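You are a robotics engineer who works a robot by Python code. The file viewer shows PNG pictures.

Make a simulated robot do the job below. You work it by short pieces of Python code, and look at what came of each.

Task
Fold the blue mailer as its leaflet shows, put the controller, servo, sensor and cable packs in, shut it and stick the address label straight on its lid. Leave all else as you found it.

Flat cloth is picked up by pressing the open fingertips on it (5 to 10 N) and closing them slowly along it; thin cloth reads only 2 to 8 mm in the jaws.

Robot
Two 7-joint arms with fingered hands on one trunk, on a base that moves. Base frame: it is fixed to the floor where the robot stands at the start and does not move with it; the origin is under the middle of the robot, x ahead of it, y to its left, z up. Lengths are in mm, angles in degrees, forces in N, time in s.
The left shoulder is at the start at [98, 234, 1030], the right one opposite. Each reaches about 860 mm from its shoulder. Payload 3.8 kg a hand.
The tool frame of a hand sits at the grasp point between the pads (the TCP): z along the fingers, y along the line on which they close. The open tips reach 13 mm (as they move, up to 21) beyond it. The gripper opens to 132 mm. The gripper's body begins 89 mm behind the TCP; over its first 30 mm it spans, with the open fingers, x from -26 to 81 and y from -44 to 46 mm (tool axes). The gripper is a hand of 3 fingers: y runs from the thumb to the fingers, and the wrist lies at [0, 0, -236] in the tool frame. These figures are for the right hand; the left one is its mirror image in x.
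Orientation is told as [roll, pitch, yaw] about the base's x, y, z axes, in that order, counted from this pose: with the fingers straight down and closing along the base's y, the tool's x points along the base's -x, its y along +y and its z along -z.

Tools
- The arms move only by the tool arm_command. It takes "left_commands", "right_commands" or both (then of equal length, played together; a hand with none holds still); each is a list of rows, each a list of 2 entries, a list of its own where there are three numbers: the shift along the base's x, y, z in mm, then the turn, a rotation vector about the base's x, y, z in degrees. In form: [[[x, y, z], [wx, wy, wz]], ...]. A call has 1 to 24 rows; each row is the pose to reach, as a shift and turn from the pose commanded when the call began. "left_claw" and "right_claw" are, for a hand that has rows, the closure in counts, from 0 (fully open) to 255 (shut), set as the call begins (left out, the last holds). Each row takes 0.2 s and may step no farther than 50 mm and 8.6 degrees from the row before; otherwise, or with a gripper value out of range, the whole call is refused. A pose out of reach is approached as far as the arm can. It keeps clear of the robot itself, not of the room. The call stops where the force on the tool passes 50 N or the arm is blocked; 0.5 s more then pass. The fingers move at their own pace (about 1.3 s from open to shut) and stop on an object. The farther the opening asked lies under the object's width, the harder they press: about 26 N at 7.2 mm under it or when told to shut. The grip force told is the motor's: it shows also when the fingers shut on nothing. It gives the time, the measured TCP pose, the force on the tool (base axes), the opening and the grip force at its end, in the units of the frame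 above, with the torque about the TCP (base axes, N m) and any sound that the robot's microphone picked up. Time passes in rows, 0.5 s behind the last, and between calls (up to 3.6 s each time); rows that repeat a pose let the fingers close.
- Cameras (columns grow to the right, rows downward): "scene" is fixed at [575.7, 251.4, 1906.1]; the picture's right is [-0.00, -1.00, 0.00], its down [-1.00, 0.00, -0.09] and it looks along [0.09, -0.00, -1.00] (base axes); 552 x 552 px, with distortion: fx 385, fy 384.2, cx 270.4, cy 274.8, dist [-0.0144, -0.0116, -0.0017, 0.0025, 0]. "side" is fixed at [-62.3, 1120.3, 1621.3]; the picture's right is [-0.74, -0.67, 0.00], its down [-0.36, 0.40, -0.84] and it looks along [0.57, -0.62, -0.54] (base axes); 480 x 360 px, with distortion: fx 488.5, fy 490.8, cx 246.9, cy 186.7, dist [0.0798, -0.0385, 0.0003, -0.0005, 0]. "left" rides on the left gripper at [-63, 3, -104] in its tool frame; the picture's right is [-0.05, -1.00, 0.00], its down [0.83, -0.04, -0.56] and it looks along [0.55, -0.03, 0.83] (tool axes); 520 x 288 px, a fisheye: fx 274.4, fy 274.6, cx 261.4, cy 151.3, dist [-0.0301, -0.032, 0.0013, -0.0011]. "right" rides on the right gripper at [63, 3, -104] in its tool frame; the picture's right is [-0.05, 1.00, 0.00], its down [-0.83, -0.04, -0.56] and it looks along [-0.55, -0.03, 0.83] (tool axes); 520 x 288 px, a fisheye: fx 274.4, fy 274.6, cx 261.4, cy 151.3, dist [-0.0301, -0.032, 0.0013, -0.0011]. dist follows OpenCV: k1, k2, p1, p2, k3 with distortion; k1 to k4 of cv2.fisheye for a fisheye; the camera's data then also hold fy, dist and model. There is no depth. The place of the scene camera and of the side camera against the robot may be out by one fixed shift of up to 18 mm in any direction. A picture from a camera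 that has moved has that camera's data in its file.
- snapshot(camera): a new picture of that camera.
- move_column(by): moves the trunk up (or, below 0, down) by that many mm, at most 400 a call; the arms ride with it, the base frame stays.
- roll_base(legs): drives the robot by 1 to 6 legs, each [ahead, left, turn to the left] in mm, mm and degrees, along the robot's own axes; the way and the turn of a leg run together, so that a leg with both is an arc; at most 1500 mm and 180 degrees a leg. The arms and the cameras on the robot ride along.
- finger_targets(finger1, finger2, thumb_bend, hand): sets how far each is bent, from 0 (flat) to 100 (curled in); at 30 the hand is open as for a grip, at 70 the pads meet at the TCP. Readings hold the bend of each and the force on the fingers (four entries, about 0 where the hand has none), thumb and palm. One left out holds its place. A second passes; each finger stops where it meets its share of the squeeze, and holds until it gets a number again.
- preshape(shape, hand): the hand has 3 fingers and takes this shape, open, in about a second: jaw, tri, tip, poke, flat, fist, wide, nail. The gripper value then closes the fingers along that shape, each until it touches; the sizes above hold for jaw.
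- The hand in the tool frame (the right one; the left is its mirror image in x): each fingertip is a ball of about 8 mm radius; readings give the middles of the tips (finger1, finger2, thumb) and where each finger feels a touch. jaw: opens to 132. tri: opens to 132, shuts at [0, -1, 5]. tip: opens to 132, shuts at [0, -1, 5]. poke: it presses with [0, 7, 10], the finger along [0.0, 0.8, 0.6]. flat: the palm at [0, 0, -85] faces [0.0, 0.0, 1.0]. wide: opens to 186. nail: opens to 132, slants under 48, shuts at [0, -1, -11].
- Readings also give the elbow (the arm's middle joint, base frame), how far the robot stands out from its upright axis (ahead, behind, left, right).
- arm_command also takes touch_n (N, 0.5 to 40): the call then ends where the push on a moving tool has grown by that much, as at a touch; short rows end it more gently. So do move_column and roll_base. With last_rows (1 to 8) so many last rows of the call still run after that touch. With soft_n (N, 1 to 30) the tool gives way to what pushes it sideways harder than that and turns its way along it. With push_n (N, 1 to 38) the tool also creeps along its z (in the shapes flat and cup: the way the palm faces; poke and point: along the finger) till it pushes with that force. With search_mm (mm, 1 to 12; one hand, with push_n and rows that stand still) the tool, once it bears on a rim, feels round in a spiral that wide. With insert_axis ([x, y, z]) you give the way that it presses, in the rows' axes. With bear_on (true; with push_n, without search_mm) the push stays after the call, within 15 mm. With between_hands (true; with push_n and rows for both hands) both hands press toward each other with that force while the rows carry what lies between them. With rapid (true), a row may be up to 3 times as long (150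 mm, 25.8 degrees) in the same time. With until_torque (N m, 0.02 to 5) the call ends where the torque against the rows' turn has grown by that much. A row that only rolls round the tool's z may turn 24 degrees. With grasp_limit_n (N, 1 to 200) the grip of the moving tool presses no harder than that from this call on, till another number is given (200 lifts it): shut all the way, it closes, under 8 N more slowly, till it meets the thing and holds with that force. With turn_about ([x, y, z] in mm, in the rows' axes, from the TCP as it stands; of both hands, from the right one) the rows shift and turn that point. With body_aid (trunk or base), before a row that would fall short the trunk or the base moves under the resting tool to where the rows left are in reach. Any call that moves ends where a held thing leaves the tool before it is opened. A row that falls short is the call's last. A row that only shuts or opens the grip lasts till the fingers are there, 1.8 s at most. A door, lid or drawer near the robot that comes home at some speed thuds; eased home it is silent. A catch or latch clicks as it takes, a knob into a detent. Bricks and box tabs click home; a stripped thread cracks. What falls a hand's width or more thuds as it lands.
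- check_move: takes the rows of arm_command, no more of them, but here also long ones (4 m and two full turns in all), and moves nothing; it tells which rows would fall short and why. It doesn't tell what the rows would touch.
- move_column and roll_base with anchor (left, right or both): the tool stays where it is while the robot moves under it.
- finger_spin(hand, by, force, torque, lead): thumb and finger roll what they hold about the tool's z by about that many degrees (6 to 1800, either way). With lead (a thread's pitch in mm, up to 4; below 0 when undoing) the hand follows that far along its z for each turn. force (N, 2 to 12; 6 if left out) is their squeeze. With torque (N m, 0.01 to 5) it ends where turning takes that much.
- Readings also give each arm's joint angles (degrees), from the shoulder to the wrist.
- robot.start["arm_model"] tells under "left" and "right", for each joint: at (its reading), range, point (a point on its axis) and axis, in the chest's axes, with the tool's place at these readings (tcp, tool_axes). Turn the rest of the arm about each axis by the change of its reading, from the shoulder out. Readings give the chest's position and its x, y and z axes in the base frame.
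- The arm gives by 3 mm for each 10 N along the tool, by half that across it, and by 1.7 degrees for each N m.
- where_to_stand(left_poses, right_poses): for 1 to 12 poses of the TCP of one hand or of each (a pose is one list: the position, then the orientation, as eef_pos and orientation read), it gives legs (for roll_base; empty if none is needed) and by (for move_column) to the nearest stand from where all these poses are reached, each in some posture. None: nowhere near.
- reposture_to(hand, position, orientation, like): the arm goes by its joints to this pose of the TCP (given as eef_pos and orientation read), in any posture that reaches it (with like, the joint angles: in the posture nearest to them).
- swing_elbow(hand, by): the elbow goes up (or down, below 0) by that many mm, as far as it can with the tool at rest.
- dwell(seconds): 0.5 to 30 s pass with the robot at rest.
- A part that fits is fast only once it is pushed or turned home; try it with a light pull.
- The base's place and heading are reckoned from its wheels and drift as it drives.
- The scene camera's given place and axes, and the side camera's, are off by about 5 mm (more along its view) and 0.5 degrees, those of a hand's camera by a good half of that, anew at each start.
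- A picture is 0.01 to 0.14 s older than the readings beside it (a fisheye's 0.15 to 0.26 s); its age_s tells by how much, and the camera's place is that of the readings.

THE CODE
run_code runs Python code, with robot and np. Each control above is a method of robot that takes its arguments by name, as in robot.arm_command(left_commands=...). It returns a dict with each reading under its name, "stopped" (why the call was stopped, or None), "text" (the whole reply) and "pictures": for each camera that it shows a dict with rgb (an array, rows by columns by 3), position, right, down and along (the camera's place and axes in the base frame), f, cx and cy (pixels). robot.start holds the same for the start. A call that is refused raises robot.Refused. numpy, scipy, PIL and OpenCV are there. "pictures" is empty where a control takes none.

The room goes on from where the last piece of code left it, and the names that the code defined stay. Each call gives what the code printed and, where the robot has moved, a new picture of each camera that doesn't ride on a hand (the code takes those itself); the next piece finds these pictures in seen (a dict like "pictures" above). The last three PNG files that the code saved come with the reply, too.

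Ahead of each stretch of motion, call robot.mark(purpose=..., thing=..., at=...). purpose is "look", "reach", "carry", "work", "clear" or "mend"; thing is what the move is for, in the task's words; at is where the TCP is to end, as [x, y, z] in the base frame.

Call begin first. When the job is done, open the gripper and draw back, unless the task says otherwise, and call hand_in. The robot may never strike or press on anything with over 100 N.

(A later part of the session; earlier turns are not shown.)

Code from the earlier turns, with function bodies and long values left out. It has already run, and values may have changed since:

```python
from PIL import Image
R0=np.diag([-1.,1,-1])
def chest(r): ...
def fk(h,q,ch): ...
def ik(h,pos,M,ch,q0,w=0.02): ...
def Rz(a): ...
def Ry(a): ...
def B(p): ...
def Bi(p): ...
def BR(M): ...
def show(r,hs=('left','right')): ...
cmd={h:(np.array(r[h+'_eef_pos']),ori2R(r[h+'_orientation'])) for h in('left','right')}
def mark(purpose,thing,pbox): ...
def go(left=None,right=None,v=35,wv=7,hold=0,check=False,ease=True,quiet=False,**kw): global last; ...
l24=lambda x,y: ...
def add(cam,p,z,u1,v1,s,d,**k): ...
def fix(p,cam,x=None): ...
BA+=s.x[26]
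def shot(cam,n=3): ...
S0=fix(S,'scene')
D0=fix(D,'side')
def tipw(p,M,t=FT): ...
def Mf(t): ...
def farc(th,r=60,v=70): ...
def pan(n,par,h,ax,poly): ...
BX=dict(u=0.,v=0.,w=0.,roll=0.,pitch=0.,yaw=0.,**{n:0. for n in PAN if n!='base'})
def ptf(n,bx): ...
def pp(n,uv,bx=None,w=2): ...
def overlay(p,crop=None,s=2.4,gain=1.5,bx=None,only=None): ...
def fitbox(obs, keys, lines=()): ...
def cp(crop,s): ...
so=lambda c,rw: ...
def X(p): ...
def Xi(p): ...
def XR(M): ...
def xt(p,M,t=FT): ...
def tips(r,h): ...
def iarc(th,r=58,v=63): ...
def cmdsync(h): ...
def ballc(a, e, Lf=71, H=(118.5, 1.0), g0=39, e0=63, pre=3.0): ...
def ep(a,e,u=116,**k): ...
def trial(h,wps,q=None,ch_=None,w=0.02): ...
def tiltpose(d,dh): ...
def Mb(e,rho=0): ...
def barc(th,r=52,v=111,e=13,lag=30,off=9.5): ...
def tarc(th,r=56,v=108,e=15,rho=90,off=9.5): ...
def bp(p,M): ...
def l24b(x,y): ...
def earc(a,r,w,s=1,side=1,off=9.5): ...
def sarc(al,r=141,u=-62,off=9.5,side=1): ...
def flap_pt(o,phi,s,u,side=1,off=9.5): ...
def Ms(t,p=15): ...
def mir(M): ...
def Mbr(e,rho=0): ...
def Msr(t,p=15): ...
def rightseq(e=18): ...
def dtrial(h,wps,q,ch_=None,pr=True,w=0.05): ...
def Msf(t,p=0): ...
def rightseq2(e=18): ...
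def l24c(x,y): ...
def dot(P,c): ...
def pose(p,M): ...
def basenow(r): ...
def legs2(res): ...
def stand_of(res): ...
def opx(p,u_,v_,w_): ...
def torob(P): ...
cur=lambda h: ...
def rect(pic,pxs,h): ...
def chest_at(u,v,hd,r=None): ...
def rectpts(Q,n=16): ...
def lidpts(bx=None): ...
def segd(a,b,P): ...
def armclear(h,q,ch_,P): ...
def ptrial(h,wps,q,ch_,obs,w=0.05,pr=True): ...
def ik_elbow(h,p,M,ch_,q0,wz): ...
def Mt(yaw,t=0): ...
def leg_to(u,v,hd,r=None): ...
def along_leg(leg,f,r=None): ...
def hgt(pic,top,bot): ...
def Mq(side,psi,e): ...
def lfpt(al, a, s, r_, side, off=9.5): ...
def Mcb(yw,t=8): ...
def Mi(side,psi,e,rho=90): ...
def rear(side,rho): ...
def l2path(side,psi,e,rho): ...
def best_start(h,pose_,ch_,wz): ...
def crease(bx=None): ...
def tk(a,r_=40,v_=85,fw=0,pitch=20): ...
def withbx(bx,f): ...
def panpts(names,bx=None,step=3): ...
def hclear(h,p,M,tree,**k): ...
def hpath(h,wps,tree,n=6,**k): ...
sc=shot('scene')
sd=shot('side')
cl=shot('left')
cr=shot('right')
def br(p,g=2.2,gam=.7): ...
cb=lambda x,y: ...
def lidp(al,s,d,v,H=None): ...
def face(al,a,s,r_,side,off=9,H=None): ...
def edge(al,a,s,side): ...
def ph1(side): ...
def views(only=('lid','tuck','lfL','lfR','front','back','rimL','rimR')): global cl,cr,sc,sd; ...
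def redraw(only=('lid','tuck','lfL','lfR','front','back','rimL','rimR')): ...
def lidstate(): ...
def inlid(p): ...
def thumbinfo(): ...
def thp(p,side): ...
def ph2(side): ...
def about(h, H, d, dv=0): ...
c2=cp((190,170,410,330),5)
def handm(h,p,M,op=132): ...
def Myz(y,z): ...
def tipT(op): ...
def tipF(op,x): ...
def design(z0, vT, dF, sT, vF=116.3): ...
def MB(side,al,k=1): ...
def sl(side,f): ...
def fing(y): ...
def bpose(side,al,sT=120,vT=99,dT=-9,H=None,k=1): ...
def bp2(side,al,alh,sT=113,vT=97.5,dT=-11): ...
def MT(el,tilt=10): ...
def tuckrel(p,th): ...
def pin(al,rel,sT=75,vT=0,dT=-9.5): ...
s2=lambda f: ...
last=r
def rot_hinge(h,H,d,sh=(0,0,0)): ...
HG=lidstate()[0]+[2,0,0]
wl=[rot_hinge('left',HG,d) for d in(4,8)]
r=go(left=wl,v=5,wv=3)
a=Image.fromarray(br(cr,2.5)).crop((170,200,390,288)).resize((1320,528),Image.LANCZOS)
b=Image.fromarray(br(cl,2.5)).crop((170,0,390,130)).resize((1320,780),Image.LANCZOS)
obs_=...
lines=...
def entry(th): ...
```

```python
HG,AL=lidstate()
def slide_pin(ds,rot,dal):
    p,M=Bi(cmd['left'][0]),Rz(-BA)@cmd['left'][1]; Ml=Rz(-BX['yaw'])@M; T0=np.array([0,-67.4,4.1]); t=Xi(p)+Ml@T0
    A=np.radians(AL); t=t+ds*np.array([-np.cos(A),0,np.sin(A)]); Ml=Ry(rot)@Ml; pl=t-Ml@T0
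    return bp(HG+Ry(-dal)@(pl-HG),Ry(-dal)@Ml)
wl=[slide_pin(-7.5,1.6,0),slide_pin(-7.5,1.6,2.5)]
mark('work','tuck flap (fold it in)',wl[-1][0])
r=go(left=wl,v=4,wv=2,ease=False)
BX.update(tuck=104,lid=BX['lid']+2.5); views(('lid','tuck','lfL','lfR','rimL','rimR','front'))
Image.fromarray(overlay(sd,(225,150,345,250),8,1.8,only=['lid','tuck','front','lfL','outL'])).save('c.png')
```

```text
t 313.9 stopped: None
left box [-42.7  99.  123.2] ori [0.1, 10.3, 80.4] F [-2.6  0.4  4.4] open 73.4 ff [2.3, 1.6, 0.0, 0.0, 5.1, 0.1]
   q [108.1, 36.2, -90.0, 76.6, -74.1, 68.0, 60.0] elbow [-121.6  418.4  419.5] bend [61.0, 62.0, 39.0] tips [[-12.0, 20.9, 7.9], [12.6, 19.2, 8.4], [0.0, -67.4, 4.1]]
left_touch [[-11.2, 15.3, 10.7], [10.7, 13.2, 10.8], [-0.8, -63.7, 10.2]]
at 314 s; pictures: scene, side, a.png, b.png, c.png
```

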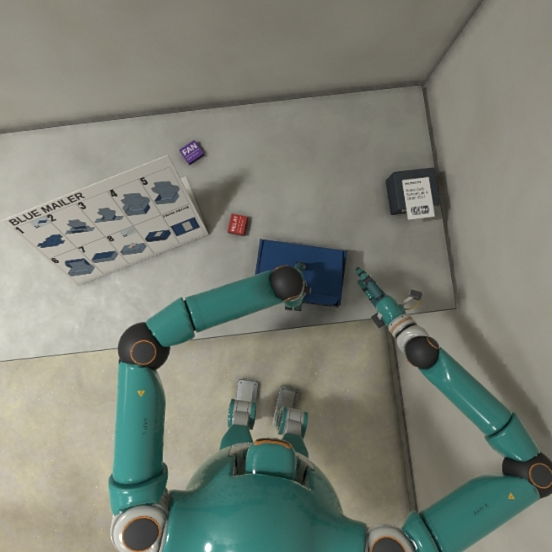

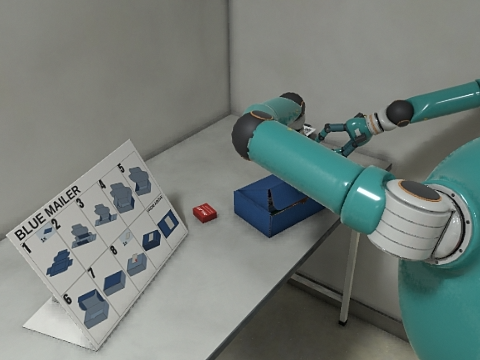

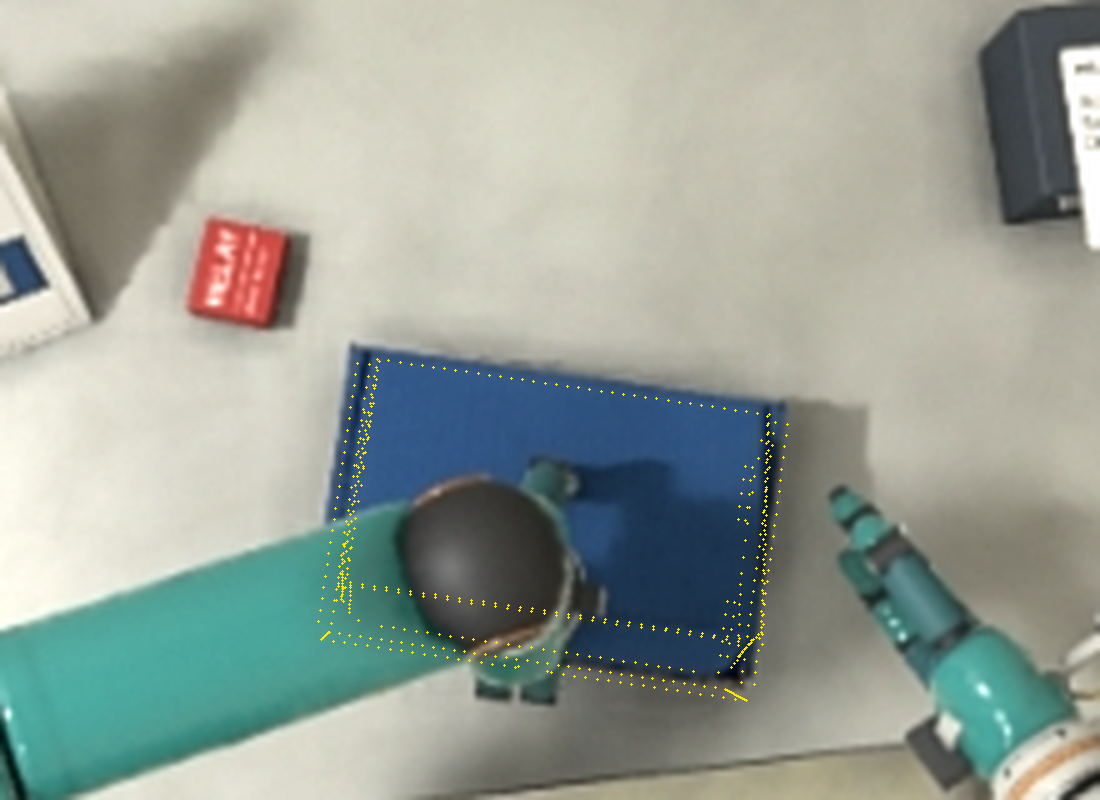

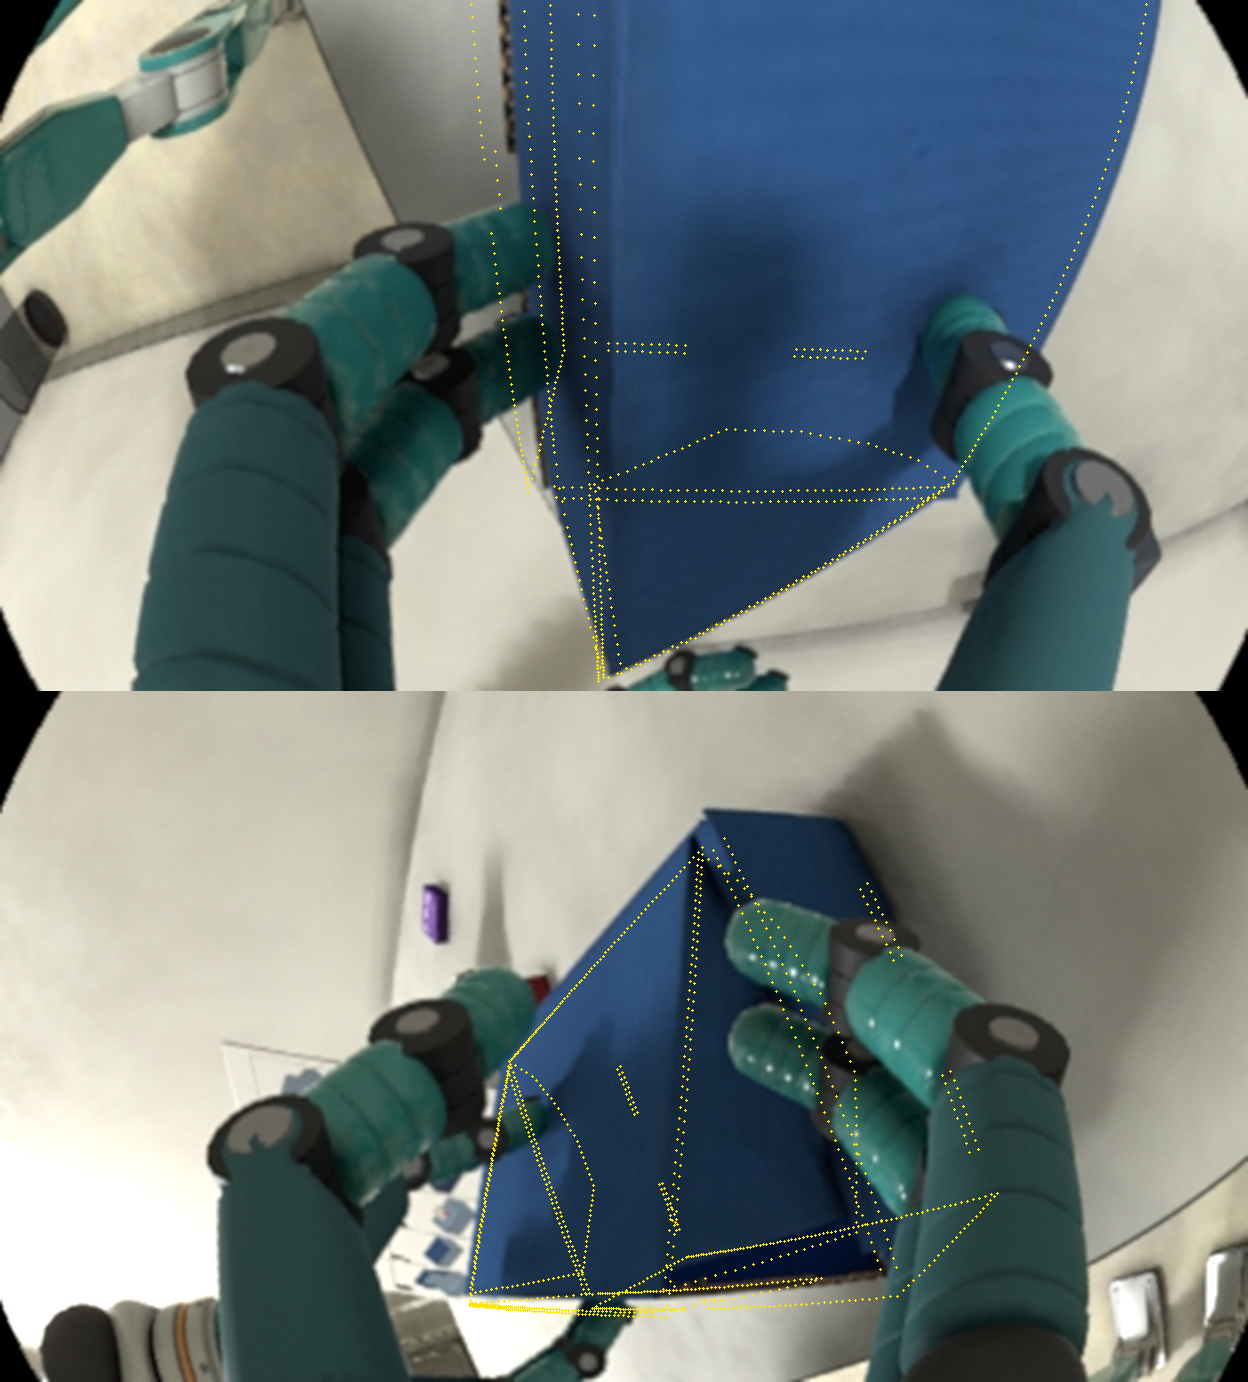

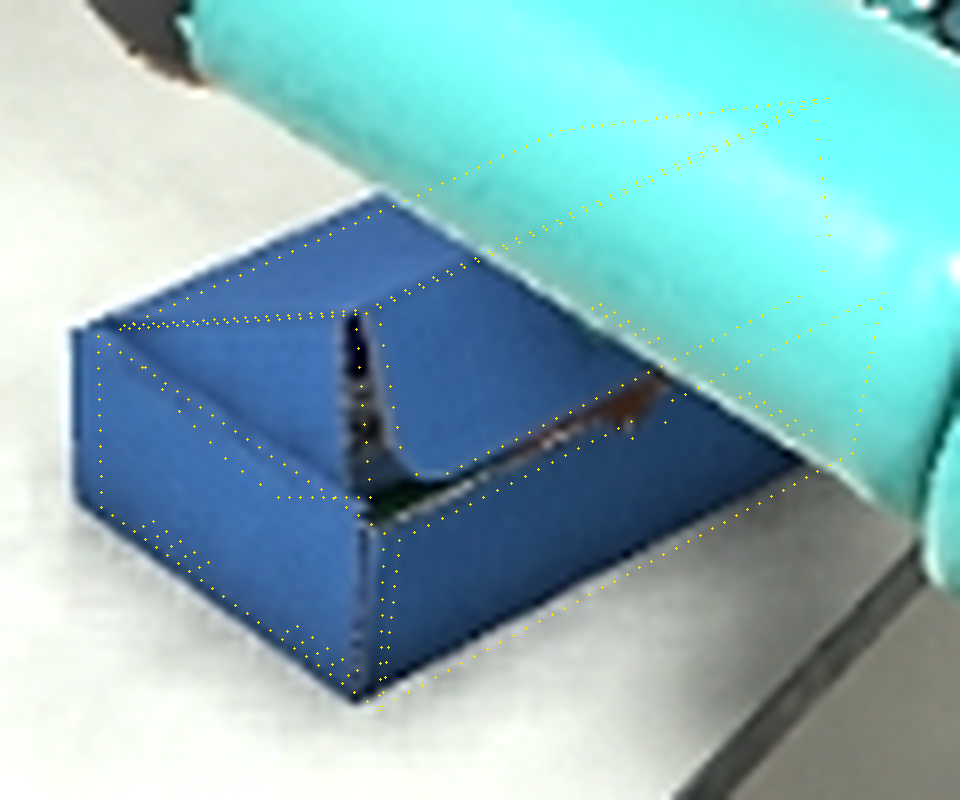

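```python
a=Image.fromarray(br(cr,2.5)).crop((240,215,390,265)).resize((1350,450),Image.LANCZOS)
b=Image.fromarray(br(cl,1.8)).crop((190,0,265,80)).resize((675,720),Image.LANCZOS); b2=Image.fromarray(br(cl,2.8)).crop((190,140,265,220)).resize((675,720),Image.LANCZOS)
Image.fromarray(np.vstack([np.array(a),np.hstack([np.array(b),np.array(b2)])])).save('c.png')
obs_=[(cl,'lid',(302,-110),l24(609,679)),(cl,'back',(152,-120),l24(958,496)),(cl,'front',(-152,-118),l24(546,487)),(cr,'back',(152,-120),l24b(706,809)),(cr,'base',(78,-121),l24b(843,820)),(cr,'lid',(153,-110),l24b(690,836)),(cr,'lid',(302,110),l24b(471,1292)),(cr,'tuck',(370,-90),l24b(815,1280)),
(sc,'back',(152,120),c2(351,344)),(sc,'back',(152,-120),c2(786,402)),(sc,'front',(-152,-118),c2(744,683))]
lines=[(cl,'tuck',(371,80),(371,-80),l24(*p_)) for p_ in((523,170),(554,490))]+[(cl,'back',(152,80),(152,-80),l24(*p_)) for p_ in((1162,2),(1050,330))]+[(cl,'front',(-152,80),(-152,-80),l24(*p_)) for p_ in((510,20),(516,140))]
fitbox(obs_,['u','v','yaw','lid','front','back','tuck'],lines)
print(lidstate(),[inlid(t).round(1) for t in tips(last,'left')],[tuckrel(t,BX['tuck']) for t in tips(last,'left')[:2]])
print('front top inner',Xi(pp('front',(-152,0))).round(1),'tuck tip',Xi(pp('tuck',(371,0),w=0)).round(1),entry(BX['tuck']),Xi(Bi(cl['position'])),Xi(Bi(cr['position'])))
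```

```text
{'u': 12.2, 'v': 84.2, 'yaw': -14.6, 'lid': 62.1, 'front': 85.2, 'back': 90.4, 'tuck': 97.0} res [ 2.4 -3.5 -0.3 -0.3  1.3  2.3  0.7  4.  -0.5  0.2  1.6 -0.   0.   1.2 -0.7  0.6  1.7  0.2  0.1  0.8  0.4  0.7  0.6 -0.4  0.4  1.5 -0.3 -0.1]
(array([76.4,  0. , 76. ]), np.float64(27.411102900662797)) [array([153.8,  37.7,  11.3]), array([154.6,  33.8, -13. ]), array([78.3, -7.9, -1.9])] [array([37. ,  8.4]), array([32.9,  8.7])]
front top inner [-82.2   0.   75.8] tuck tip [-81.8   0.   80.8] (np.float64(25.7), np.float64(-81.9)) [-57.   74.4 207.3] [ -28.3 -255.7  222. ]
at 314 s; pictures: c.png
```

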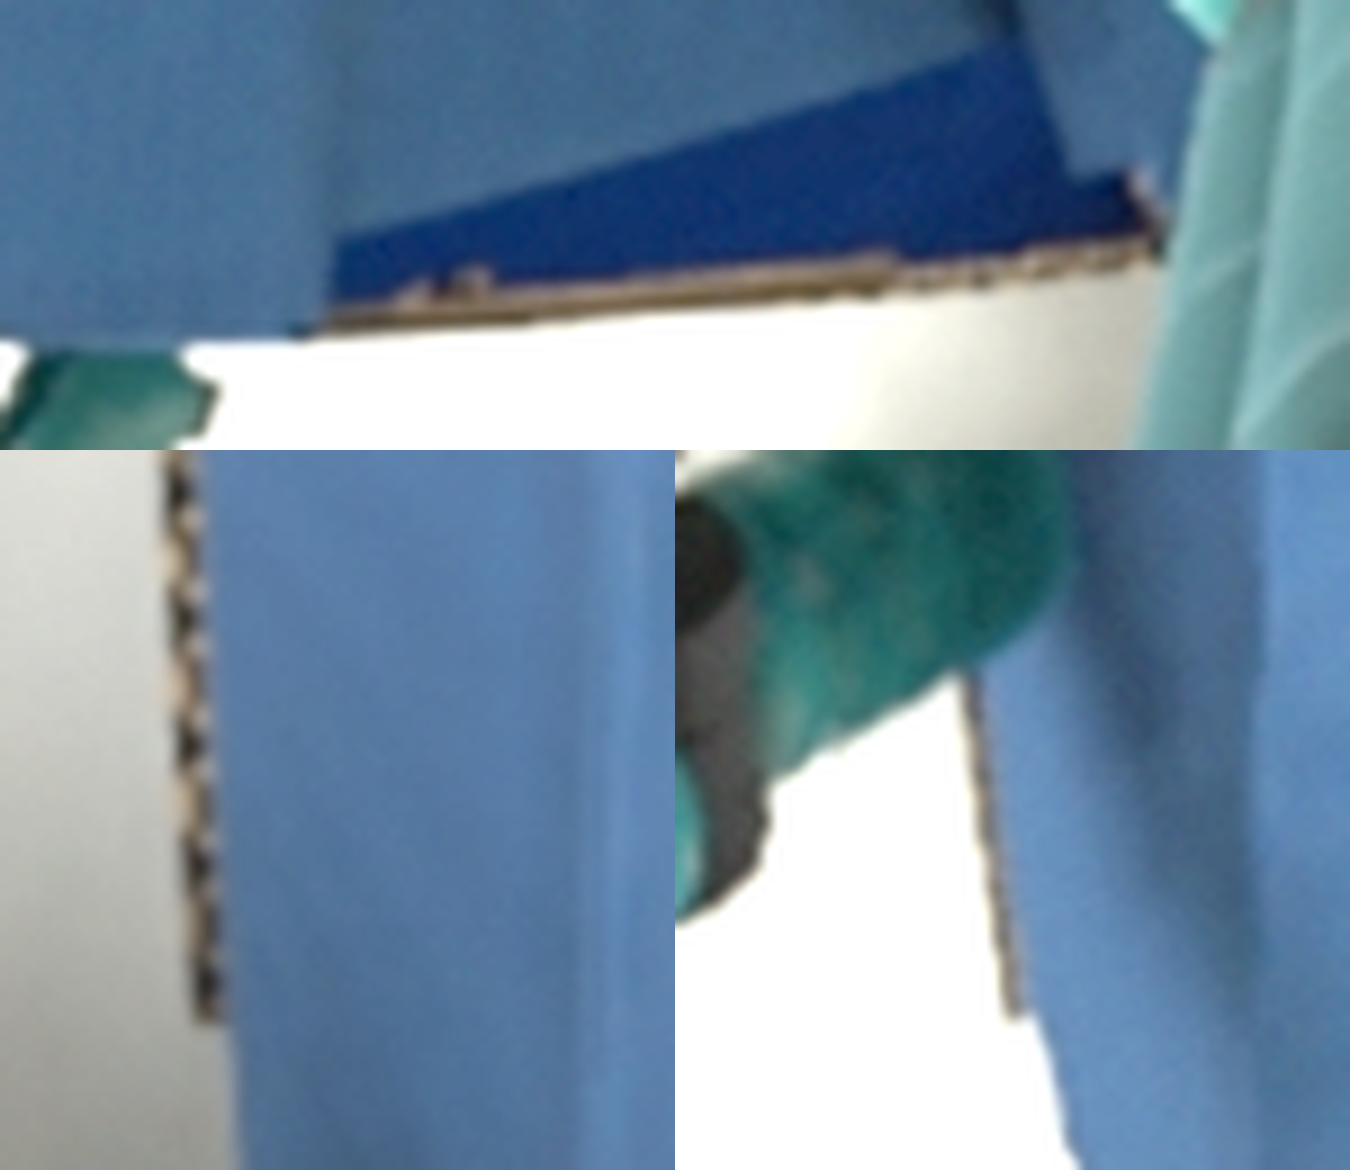

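```python
mark('work','lid (tuck into the box)',Bi(cmd['left'][0])+[0,0,-20])
r=robot.finger_targets(finger1=66,finger2=66,hand='left'); last=r; show(r,['left'])
HG,AL=lidstate()
wl=[rot_hinge('left',HG+[1,0,0],d) for d in(3,6,8.5)]
r=go(left=wl,v=4,wv=2,touch_n=6)
BX.update(tuck=99,lid=BX['lid']+8.5); views(('lid','tuck','lfL','lfR','rimL','rimR','front'))
Image.fromarray(overlay(sd,(225,150,345,250),8,1.8,only=['lid','tuck','front'])).save('c.png')
```

```text
t 314.7 stopped: None
left box [-42.3  99.  123. ] ori [0.1, 10.3, 80.4] F [-1.2  0.5  4.5] open 72.0 ff [3.1, 0.7, 0.1, 0.0, 5.6, 0.0]
   q [108.1, 36.2, -90.0, 76.5, -74.1, 68.1, 60.0] elbow [-121.6  418.4  419.5] bend [63.0, 64.0, 38.0] tips [[-12.3, 18.5, 6.5], [11.6, 17.9, 5.9], [0.0, -67.9, 4.0]]
left_touch [[-11.8, 12.8, 7.8], [11.5, 11.4, 8.6], [-0.6, -64.5, 10.4]]
t 316.6 stopped: None
left box [-46.2 101.3 104.4] ori [-8.3, 9.5, 78.8] F [-1.8 -1.3  4.9] open 72.0 ff [2.9, 0.9, 0.0, 0.0, 5.3, 0.0]
   q [108.6, 38.4, -94.0, 86.9, -85.2, 60.0, 70.3] elbow [-117.7  431.4  423.3] bend [63.0, 65.0, 38.0] tips [[-11.7, 17.8, 6.0], [11.9, 16.6, 3.9], [0.0, -67.9, 4.0]]
left_touch [[-12.2, 12.0, 8.3], [11.2, 10.3, 6.5], [-1.4, -65.3, 9.6]]
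at 317 s; pictures: scene, side, a.png, b.png, c.png
```

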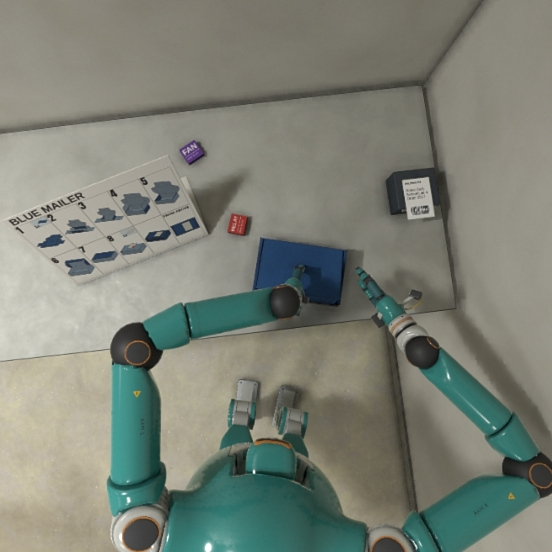

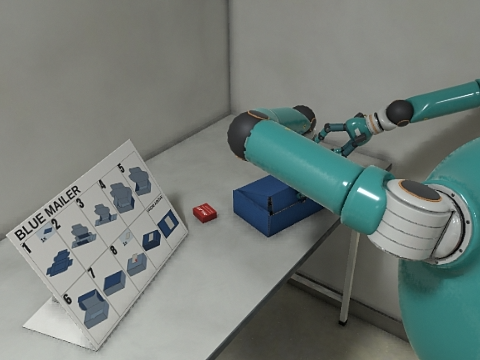

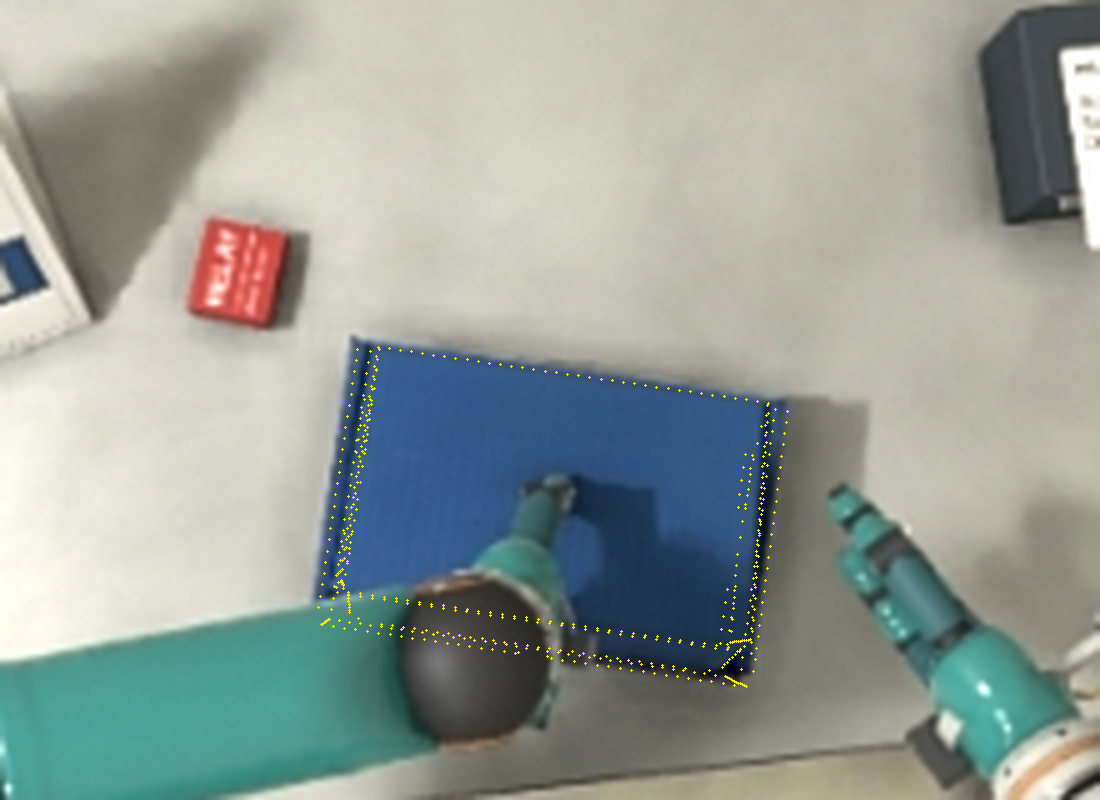

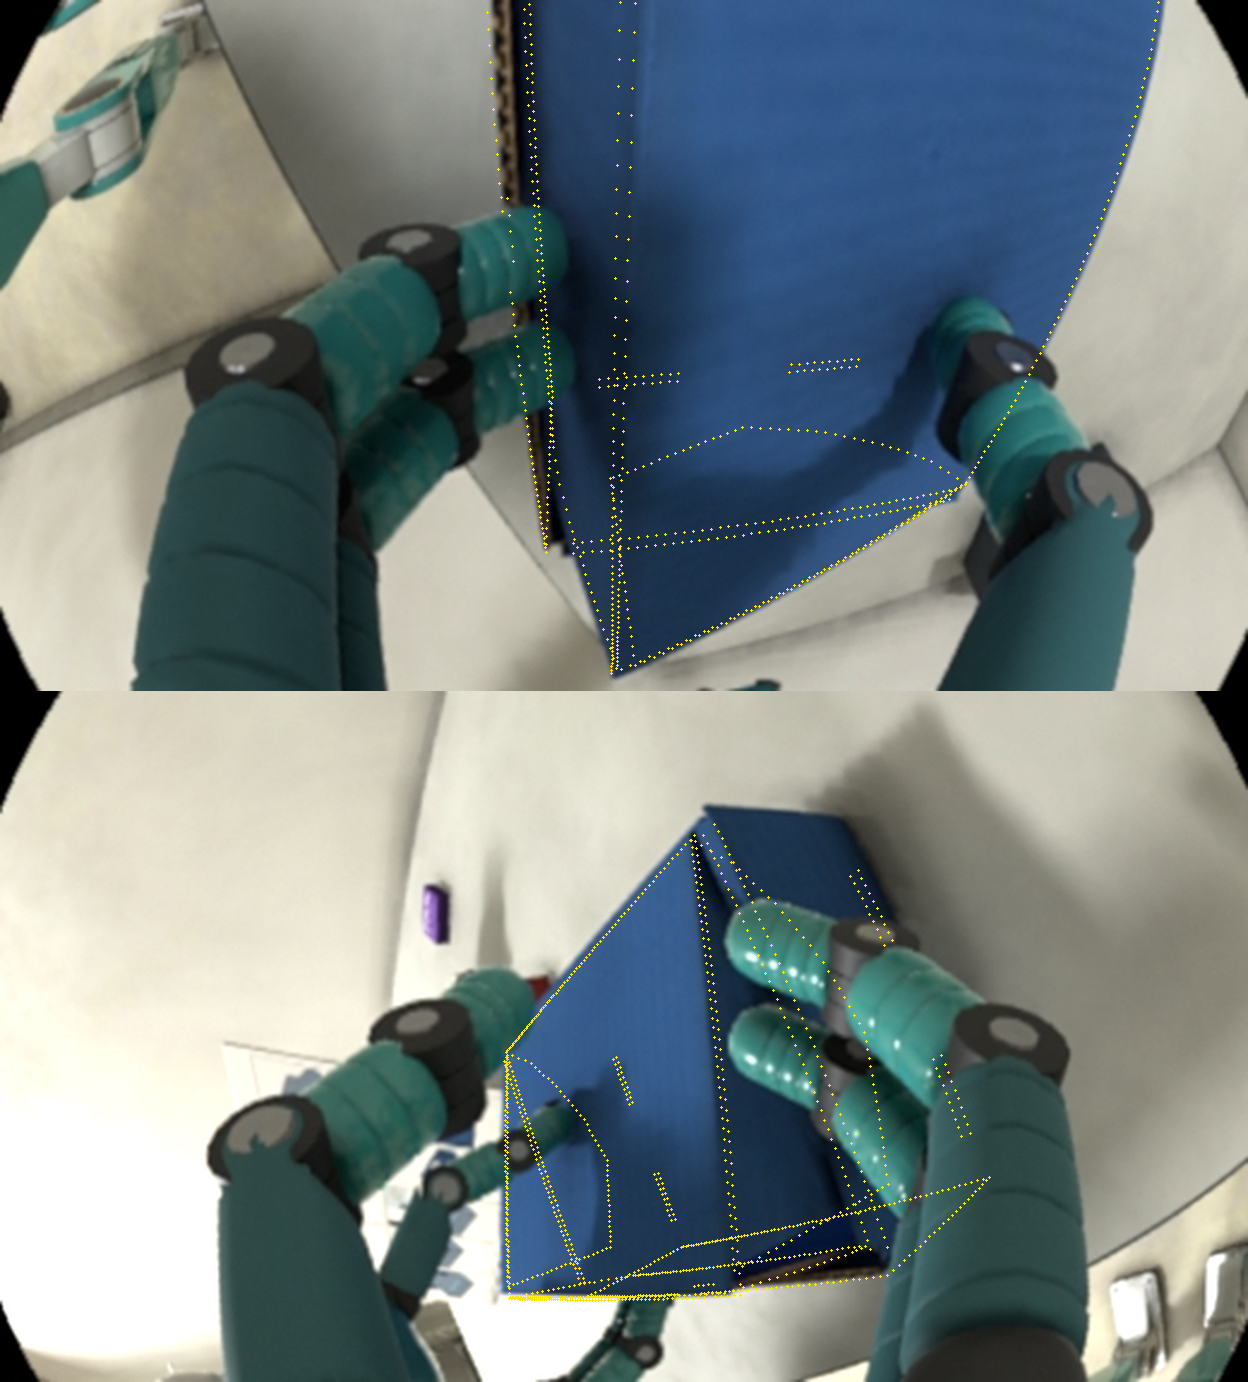

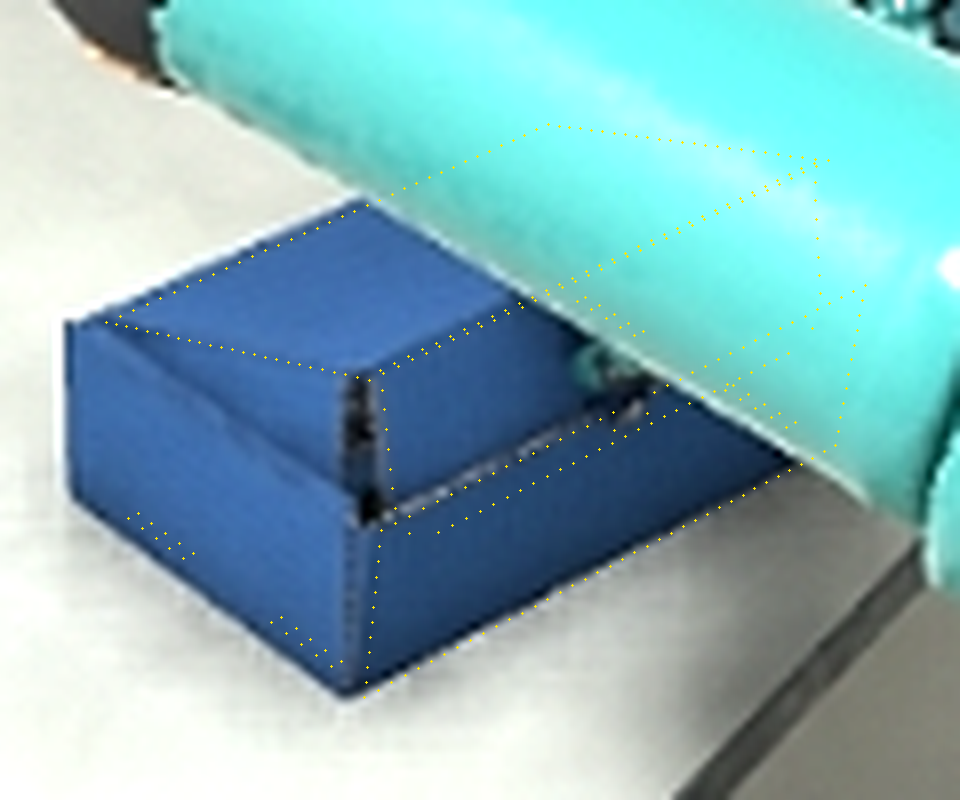

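```python
BX['u']+=2; BX['v']-=.5; HG,AL=lidstate()
T0=np.array([0,-67.9,4.0]); p,M=Bi(cmd['left'][0]),Rz(-BA)@cmd['left'][1]; t=inlid(Xi(p+M@T0)); Ml=Rz(-BX['yaw'])@M
el=np.degrees(np.arcsin(Ml[2,1])); print(AL,t,el,[inlid(x).round(1) for x in tips(last,'left')])
def lp(al,s_,el_): return xt(lidp(al,s_,t[1],t[2]),MT(el_),T0)
wl=[lp(15,t[0]+3,el+5),lp(10,t[0]+7,el+11),lp(5,t[0]+10,el+16),lp(-1.2,t[0]+10,el+20)]
for p_,M_ in wl: print([Xi(p_+M_@x).round(1) for x in(T0,[12,16,5],[-12,16,5])])
mark('work','lid (press it shut)',wl[-1][0])
r=go(left=wl,v=5,wv=4,touch_n=8)
print(tips(last,'left').round(1))
BX.update(tuck=88,lid=180-BX['back']); views(('lid','rimL','rimR','front'))
Image.fromarray(overlay(sd,(225,150,345,250),8,1.8,only=['lid','front'])).save('c.png')
```

```text
18.911102900662797 [76.8 -4.4  0.7] -7.514904957972473 [array([152.9,  33.3,  12.7]), array([155.2,  27.6, -10.2]), array([78.8, -9.1, -0.8])]
[array([  0.5,   0.7, 100.9]), array([-83.3, -11.9,  98.3]), array([-83.3,  11.7,  94.2])]
[array([-5.3,  0.7, 94.9]), array([-89.1, -10.4, 101. ]), array([-89.1,  13.2,  96.8])]
[array([-9.6,  0.7, 87.9]), array([-92.8,  -9.1, 101.2]), array([-92.8,  14.5,  97.1])]
[array([-10.4,   0.7,  78.6]), array([-92.6,  -8.1,  97.5]), array([-92.6,  15.5,  93.4])]
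t 318.5 stopped: stopped in row 7 (left hand): the held thing left the tool; the commanded pose is now the measured one
left box [-57.2 103.1 103.2] ori [8.3, 10.1, 81.7] F [-0.2  0.1  0.2] open 58.9 ff [0.0, 0.0, 0.0, 0.1, 0.0, 0.0]
   q [105.0, 33.4, -88.8, 70.4, -68.9, 72.9, 55.5] elbow [-123.3  405.1  395.7] bend [70.0, 67.0, 45.0] tips [[-12.0, 9.7, 1.4], [11.2, 14.8, 3.0], [-0.4, -64.6, 5.5]]
[[-83.7  12.6 101.1]
 [-89.  -10.4 104.3]
 [-10.8  -1.5  88.6]]
at 318 s; pictures: scene, side, a.png, b.png, c.png
```

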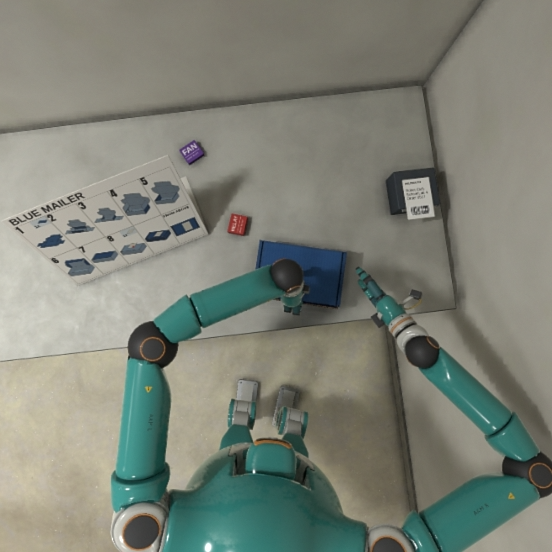

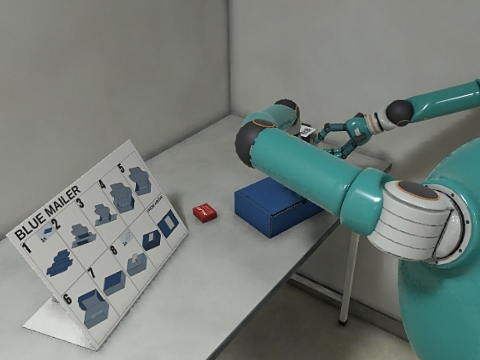

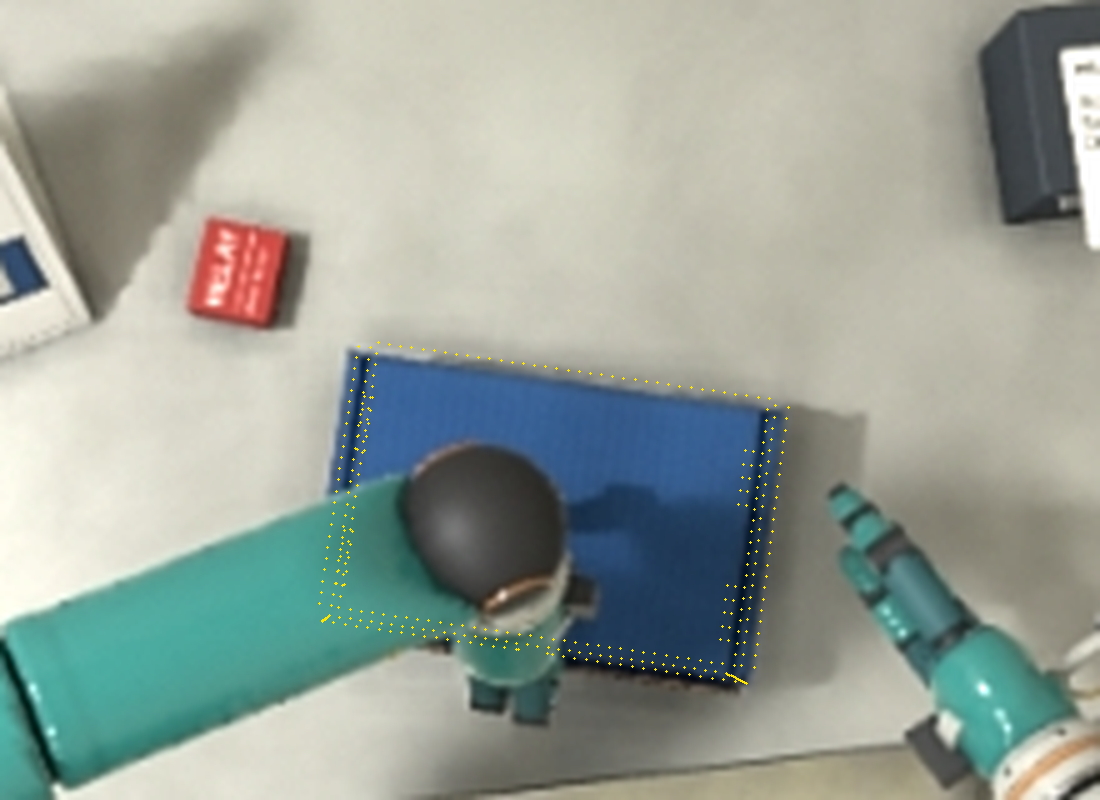

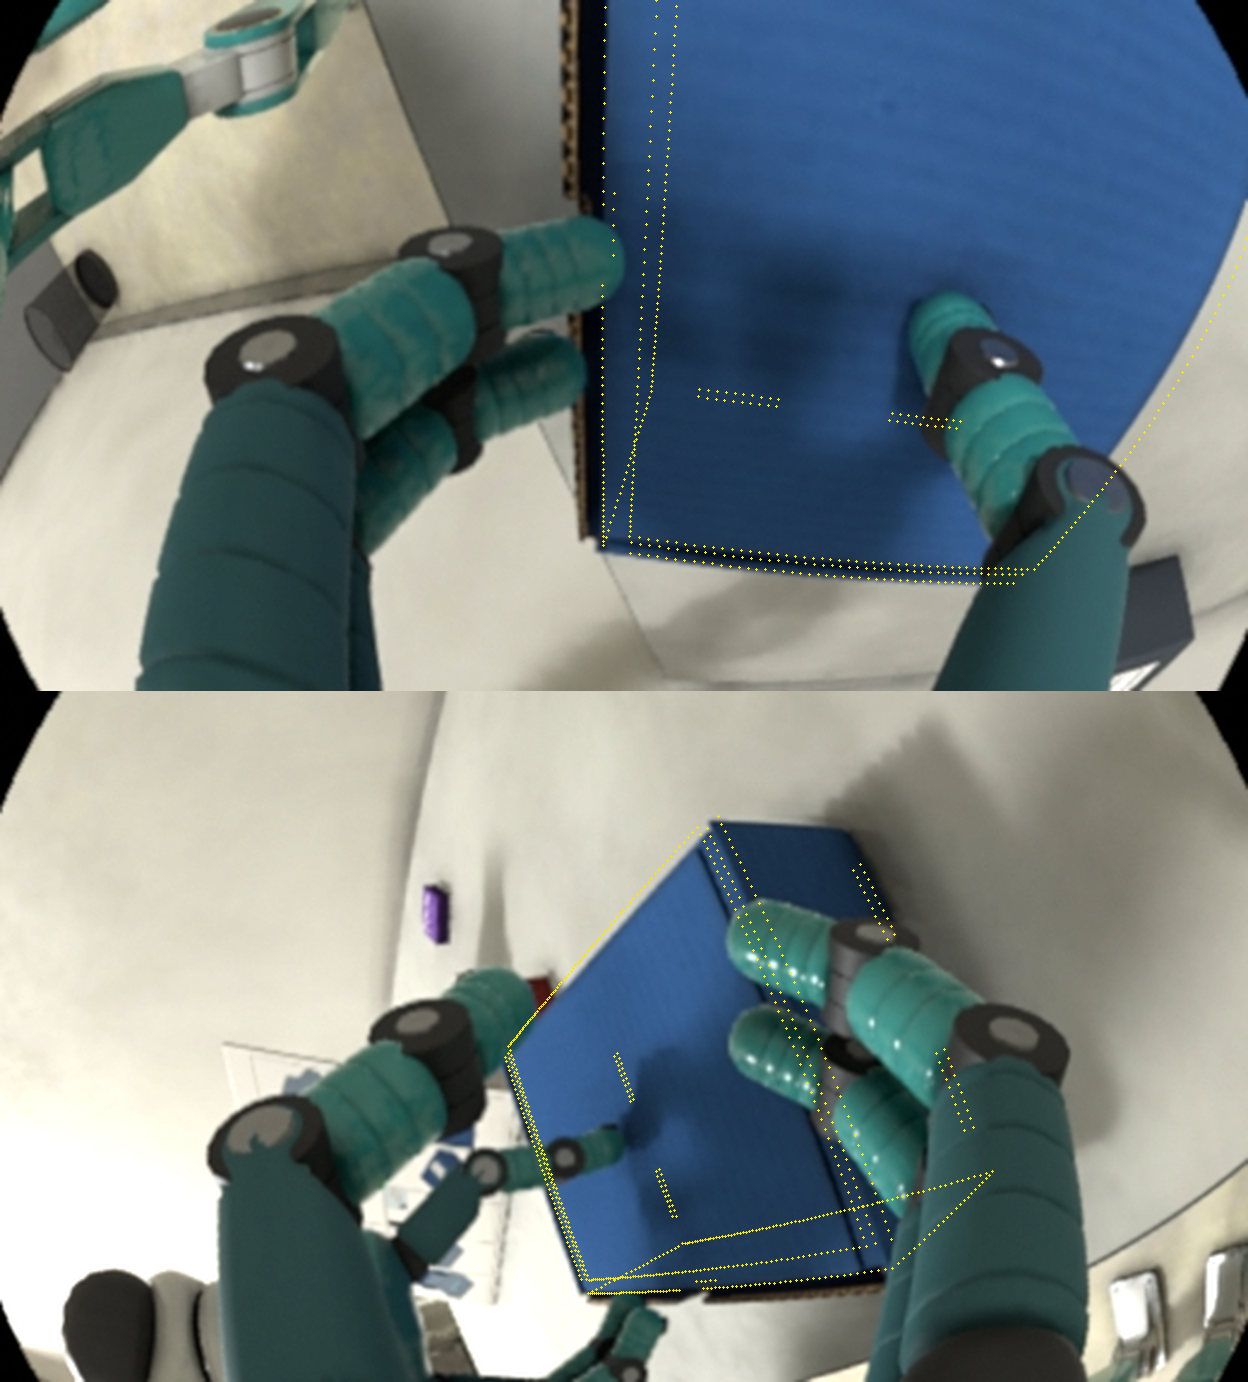

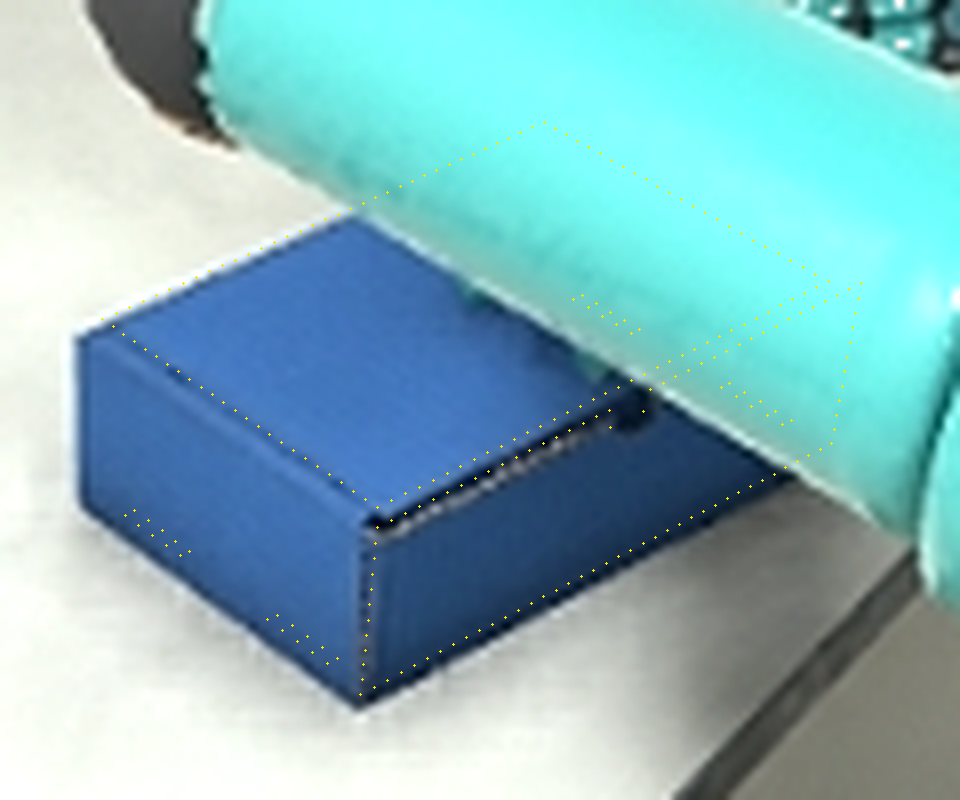

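```python
obs_=[(cl,'front',(-152,-118),l24(588,538)),(cl,'rimR',(-73,-196),l24(597,551)),(cr,'back',(152,-120),l24b(711,822)),(cr,'base',(78,-121),l24b(850,830)),(cr,'lid',(153,-110),l24b(696,849)),(cr,'lid',(302,110),l24b(585,1292)),(cr,'lid',(302,-110),l24b(866,1278)),(cr,'front',(-152,-10),l24b(705,1297)),
(sc,'back',(152,120),c2(349,349)),(sc,'back',(152,-120),c2(785,410)),(sc,'front',(-152,-118),c2(743,688))]
lines=[(cl,'lid',(302,80),(302,-80),l24(*p_)) for p_ in((614,10),(602,480))]+[(cl,'back',(152,80),(152,-80),l24(*p_)) for p_ in((1246,205),(1112,448))]+[(cl,'front',(-152,80),(-152,-80),l24(*p_)) for p_ in((579,20),(581,180))]
fitbox(obs_,['u','v','yaw','lid','front','back'],lines); print(lidstate())
a=Image.fromarray(br(sc,1.0,1)).crop((380,160,450,230)).resize((700,700),Image.LANCZOS); b=Image.fromarray(br(S0['side'] if isinstance(S0,dict) and 'side' in S0 else D0,1.2,1)).crop((260,105,330,175)).resize((700,700),Image.LANCZOS)
Image.fromarray(np.hstack([np.array(a),np.array(b)])).save('a.png')
chn=chest(last)
def Mlab(pitch,yaw,roll=0): return Rz(yaw)@Ry(-(90-pitch))@Rz(-90)@R0@Rz(roll)
print(Mlab(20,0).round(2),Mlab(20,0,180).round(2))
for roll in(0,180):
  for nm,p_,pt,yw in(('pick',[138,-272,68],20,0),('pick',[138,-268,68],20,-10),('place',X([-30,-17,133]),32,BX['yaw']),('place',X([-30,-17,133]),32,BX['yaw']-10)):
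    S=[]
    for q0 in([80,50,-60,70,-60,30,20],[80,50,-60,70,-60,30,150],[80,50,-60,70,-60,30,-150],[80,50,-60,70,60,-30,0],[80,50,-60,70,-140,40,-100],[80,50,-60,70,-140,40,100],[80,50,-60,70,100,40,0],[80,50,-60,70,40,-40,120],[80,50,-60,70,40,-40,-120]):
        q,e=ik('right',B(p_),BR(Mlab(pt,yw,roll)),chn,np.array(q0,float),.02)
        if e<1 and not any(abs(q-s_).max()<35 for s_ in S): S.append(q)
    print(roll,nm,yw,[(q.round().astype(int).tolist(),Bi(fk('right',q,chn)[2][3]).round().tolist()) for q in S])
```

```text
{'u': 6.8, 'v': 87.0, 'yaw': -14.9, 'lid': 88.9, 'front': 88.0, 'back': 89.6} res [ 0.1  1.6  3.5 -1.9  2.9  4.1  0.7  1.6  3.5 -0.4  0.3 -0.1 -1.6 -2.4 -0.7  0.4  1.5  0.6 -0.3  1.1 -0.2  0.6 -0.5  1.4 -0.4  1.8  0.3 -0.4]
(array([77.5, -0. , 76. ]), np.float64(1.4334420624735316))
[[-0.   0.3  0.9]
 [ 1.   0.   0. ]
 [-0.   0.9 -0.3]] [[ 0.  -0.3  0.9]
 [-1.  -0.   0. ]
 [ 0.  -0.9 -0.3]]
0 pick 0 [([72, 42, -62, 34, -14, 10, 90], [-352.0, -191.0, 254.0]), ([67, 38, -39, 34, -59, 14, 115], [-357.0, -181.0, 232.0]), ([84, 43, -106, 34, -108, -17, -138], [-332.0, -188.0, 294.0]), ([80, 44, -93, 34, 54, 13, 48], [-339.0, -192.0, 284.0]), ([76, 43, -76, 34, -158, -11, -114], [-347.0, -193.0, 268.0]), ([64, 31, -13, 34, 89, -22, -58], [-355.0, -161.0, 211.0])]
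0 pick -10 [([69, 42, -56, 46, 7, -9, 67], [-363.0, -195.0, 241.0]), ([80, 46, -89, 46, -33, -12, 136], [-344.0, -199.0, 287.0]), ([63, 36, -32, 45, -146, 13, -162], [-369.0, -176.0, 209.0]), ([62, 35, -29, 45, 35, -13, 15], [-369.0, -174.0, 206.0]), ([59, 25, -3, 45, -141, 20, 164], [-364.0, -139.0, 180.0]), ([85, 45, -103, 46, 141, 15, -27], [-334.0, -194.0, 305.0]), ([60, 20, 11, 45, 37, -24, -29], [-357.0, -117.0, 173.0])]
0 place -14.868084010628849 [([53, 17, -42, 112, -10, -92, 55], [-386.0, -82.0, 128.0]), ([94, 38, -89, 113, 19, -87, 106], [-293.0, -148.0, 341.0]), ([87, 37, -82, 113, -164, 89, -81], [-303.0, -153.0, 309.0]), ([47, 10, -36, 112, 164, 89, -134], [-406.0, -46.0, 103.0]), ([32, -23, -13, 111, -34, -72, 10], [-468.0, 129.0, 91.0])]
0 place -24.86808401062885 [([51, 7, -39, 107, -23, -97, 54], [-388.0, -28.0, 113.0]), ([89, 31, -81, 108, 18, -99, 104], [-287.0, -122.0, 304.0]), ([89, 31, -82, 108, -161, 98, -75], [-286.0, -122.0, 308.0]), ([56, 13, -45, 107, 164, 99, -118], [-369.0, -58.0, 135.0])]
180 pick 0 [([66, 37, -34, 34, -67, 16, -62], [-357.0, -178.0, 228.0]), ([64, 24, 11, 34, 69, -29, 119], [-347.0, -139.0, 201.0]), ([72, 42, -60, 34, -19, 10, -87], [-353.0, -190.0, 252.0]), ([75, 43, -74, 34, -164, -10, 70], [-348.0, -193.0, 266.0]), ([72, 42, -60, 34, 163, -10, 92], [-353.0, -190.0, 252.0]), ([77, 44, -80, 34, 29, 11, -118], [-345.0, -193.0, 271.0])]
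180 pick -10 [([85, 45, -103, 46, -39, -15, -27], [-333.0, -194.0, 305.0]), ([67, 41, -50, 46, -164, 9, 53], [-365.0, -191.0, 233.0]), ([69, 43, -58, 46, 3, -9, -106], [-362.0, -196.0, 245.0]), ([59, 22, 4, 45, -141, 22, -23], [-361.0, -128.0, 176.0]), ([74, 44, -71, 46, 164, 9, 103], [-356.0, -200.0, 263.0]), ([60, 28, -10, 45, 40, -18, 171], [-366.0, -149.0, 186.0])]
180 place -14.868084010628849 [([87, 37, -82, 113, -164, 89, 99], [-303.0, -153.0, 309.0]), ([54, 18, -44, 112, -9, -92, -124], [-383.0, -87.0, 132.0]), ([114, 34, -111, 113, 29, -78, -54], [-273.0, -104.0, 437.0]), ([41, -1, -27, 111, 157, 85, 33], [-432.0, 12.0, 83.0])]
180 place -24.86808401062885 [([87, 31, -80, 108, -163, 99, 103], [-290.0, -123.0, 297.0]), ([47, 1, -34, 106, -28, -93, -133], [-404.0, 2.0, 99.0]), ([116, 28, -111, 108, 38, -84, -49], [-262.0, -69.0, 439.0]), ([41, -9, -27, 106, 144, 87, 37], [-429.0, 55.0, 88.0]), ([78, 28, -70, 108, 9, -101, -87], [-306.0, -120.0, 250.0])]
at 318 s; pictures: a.png
```

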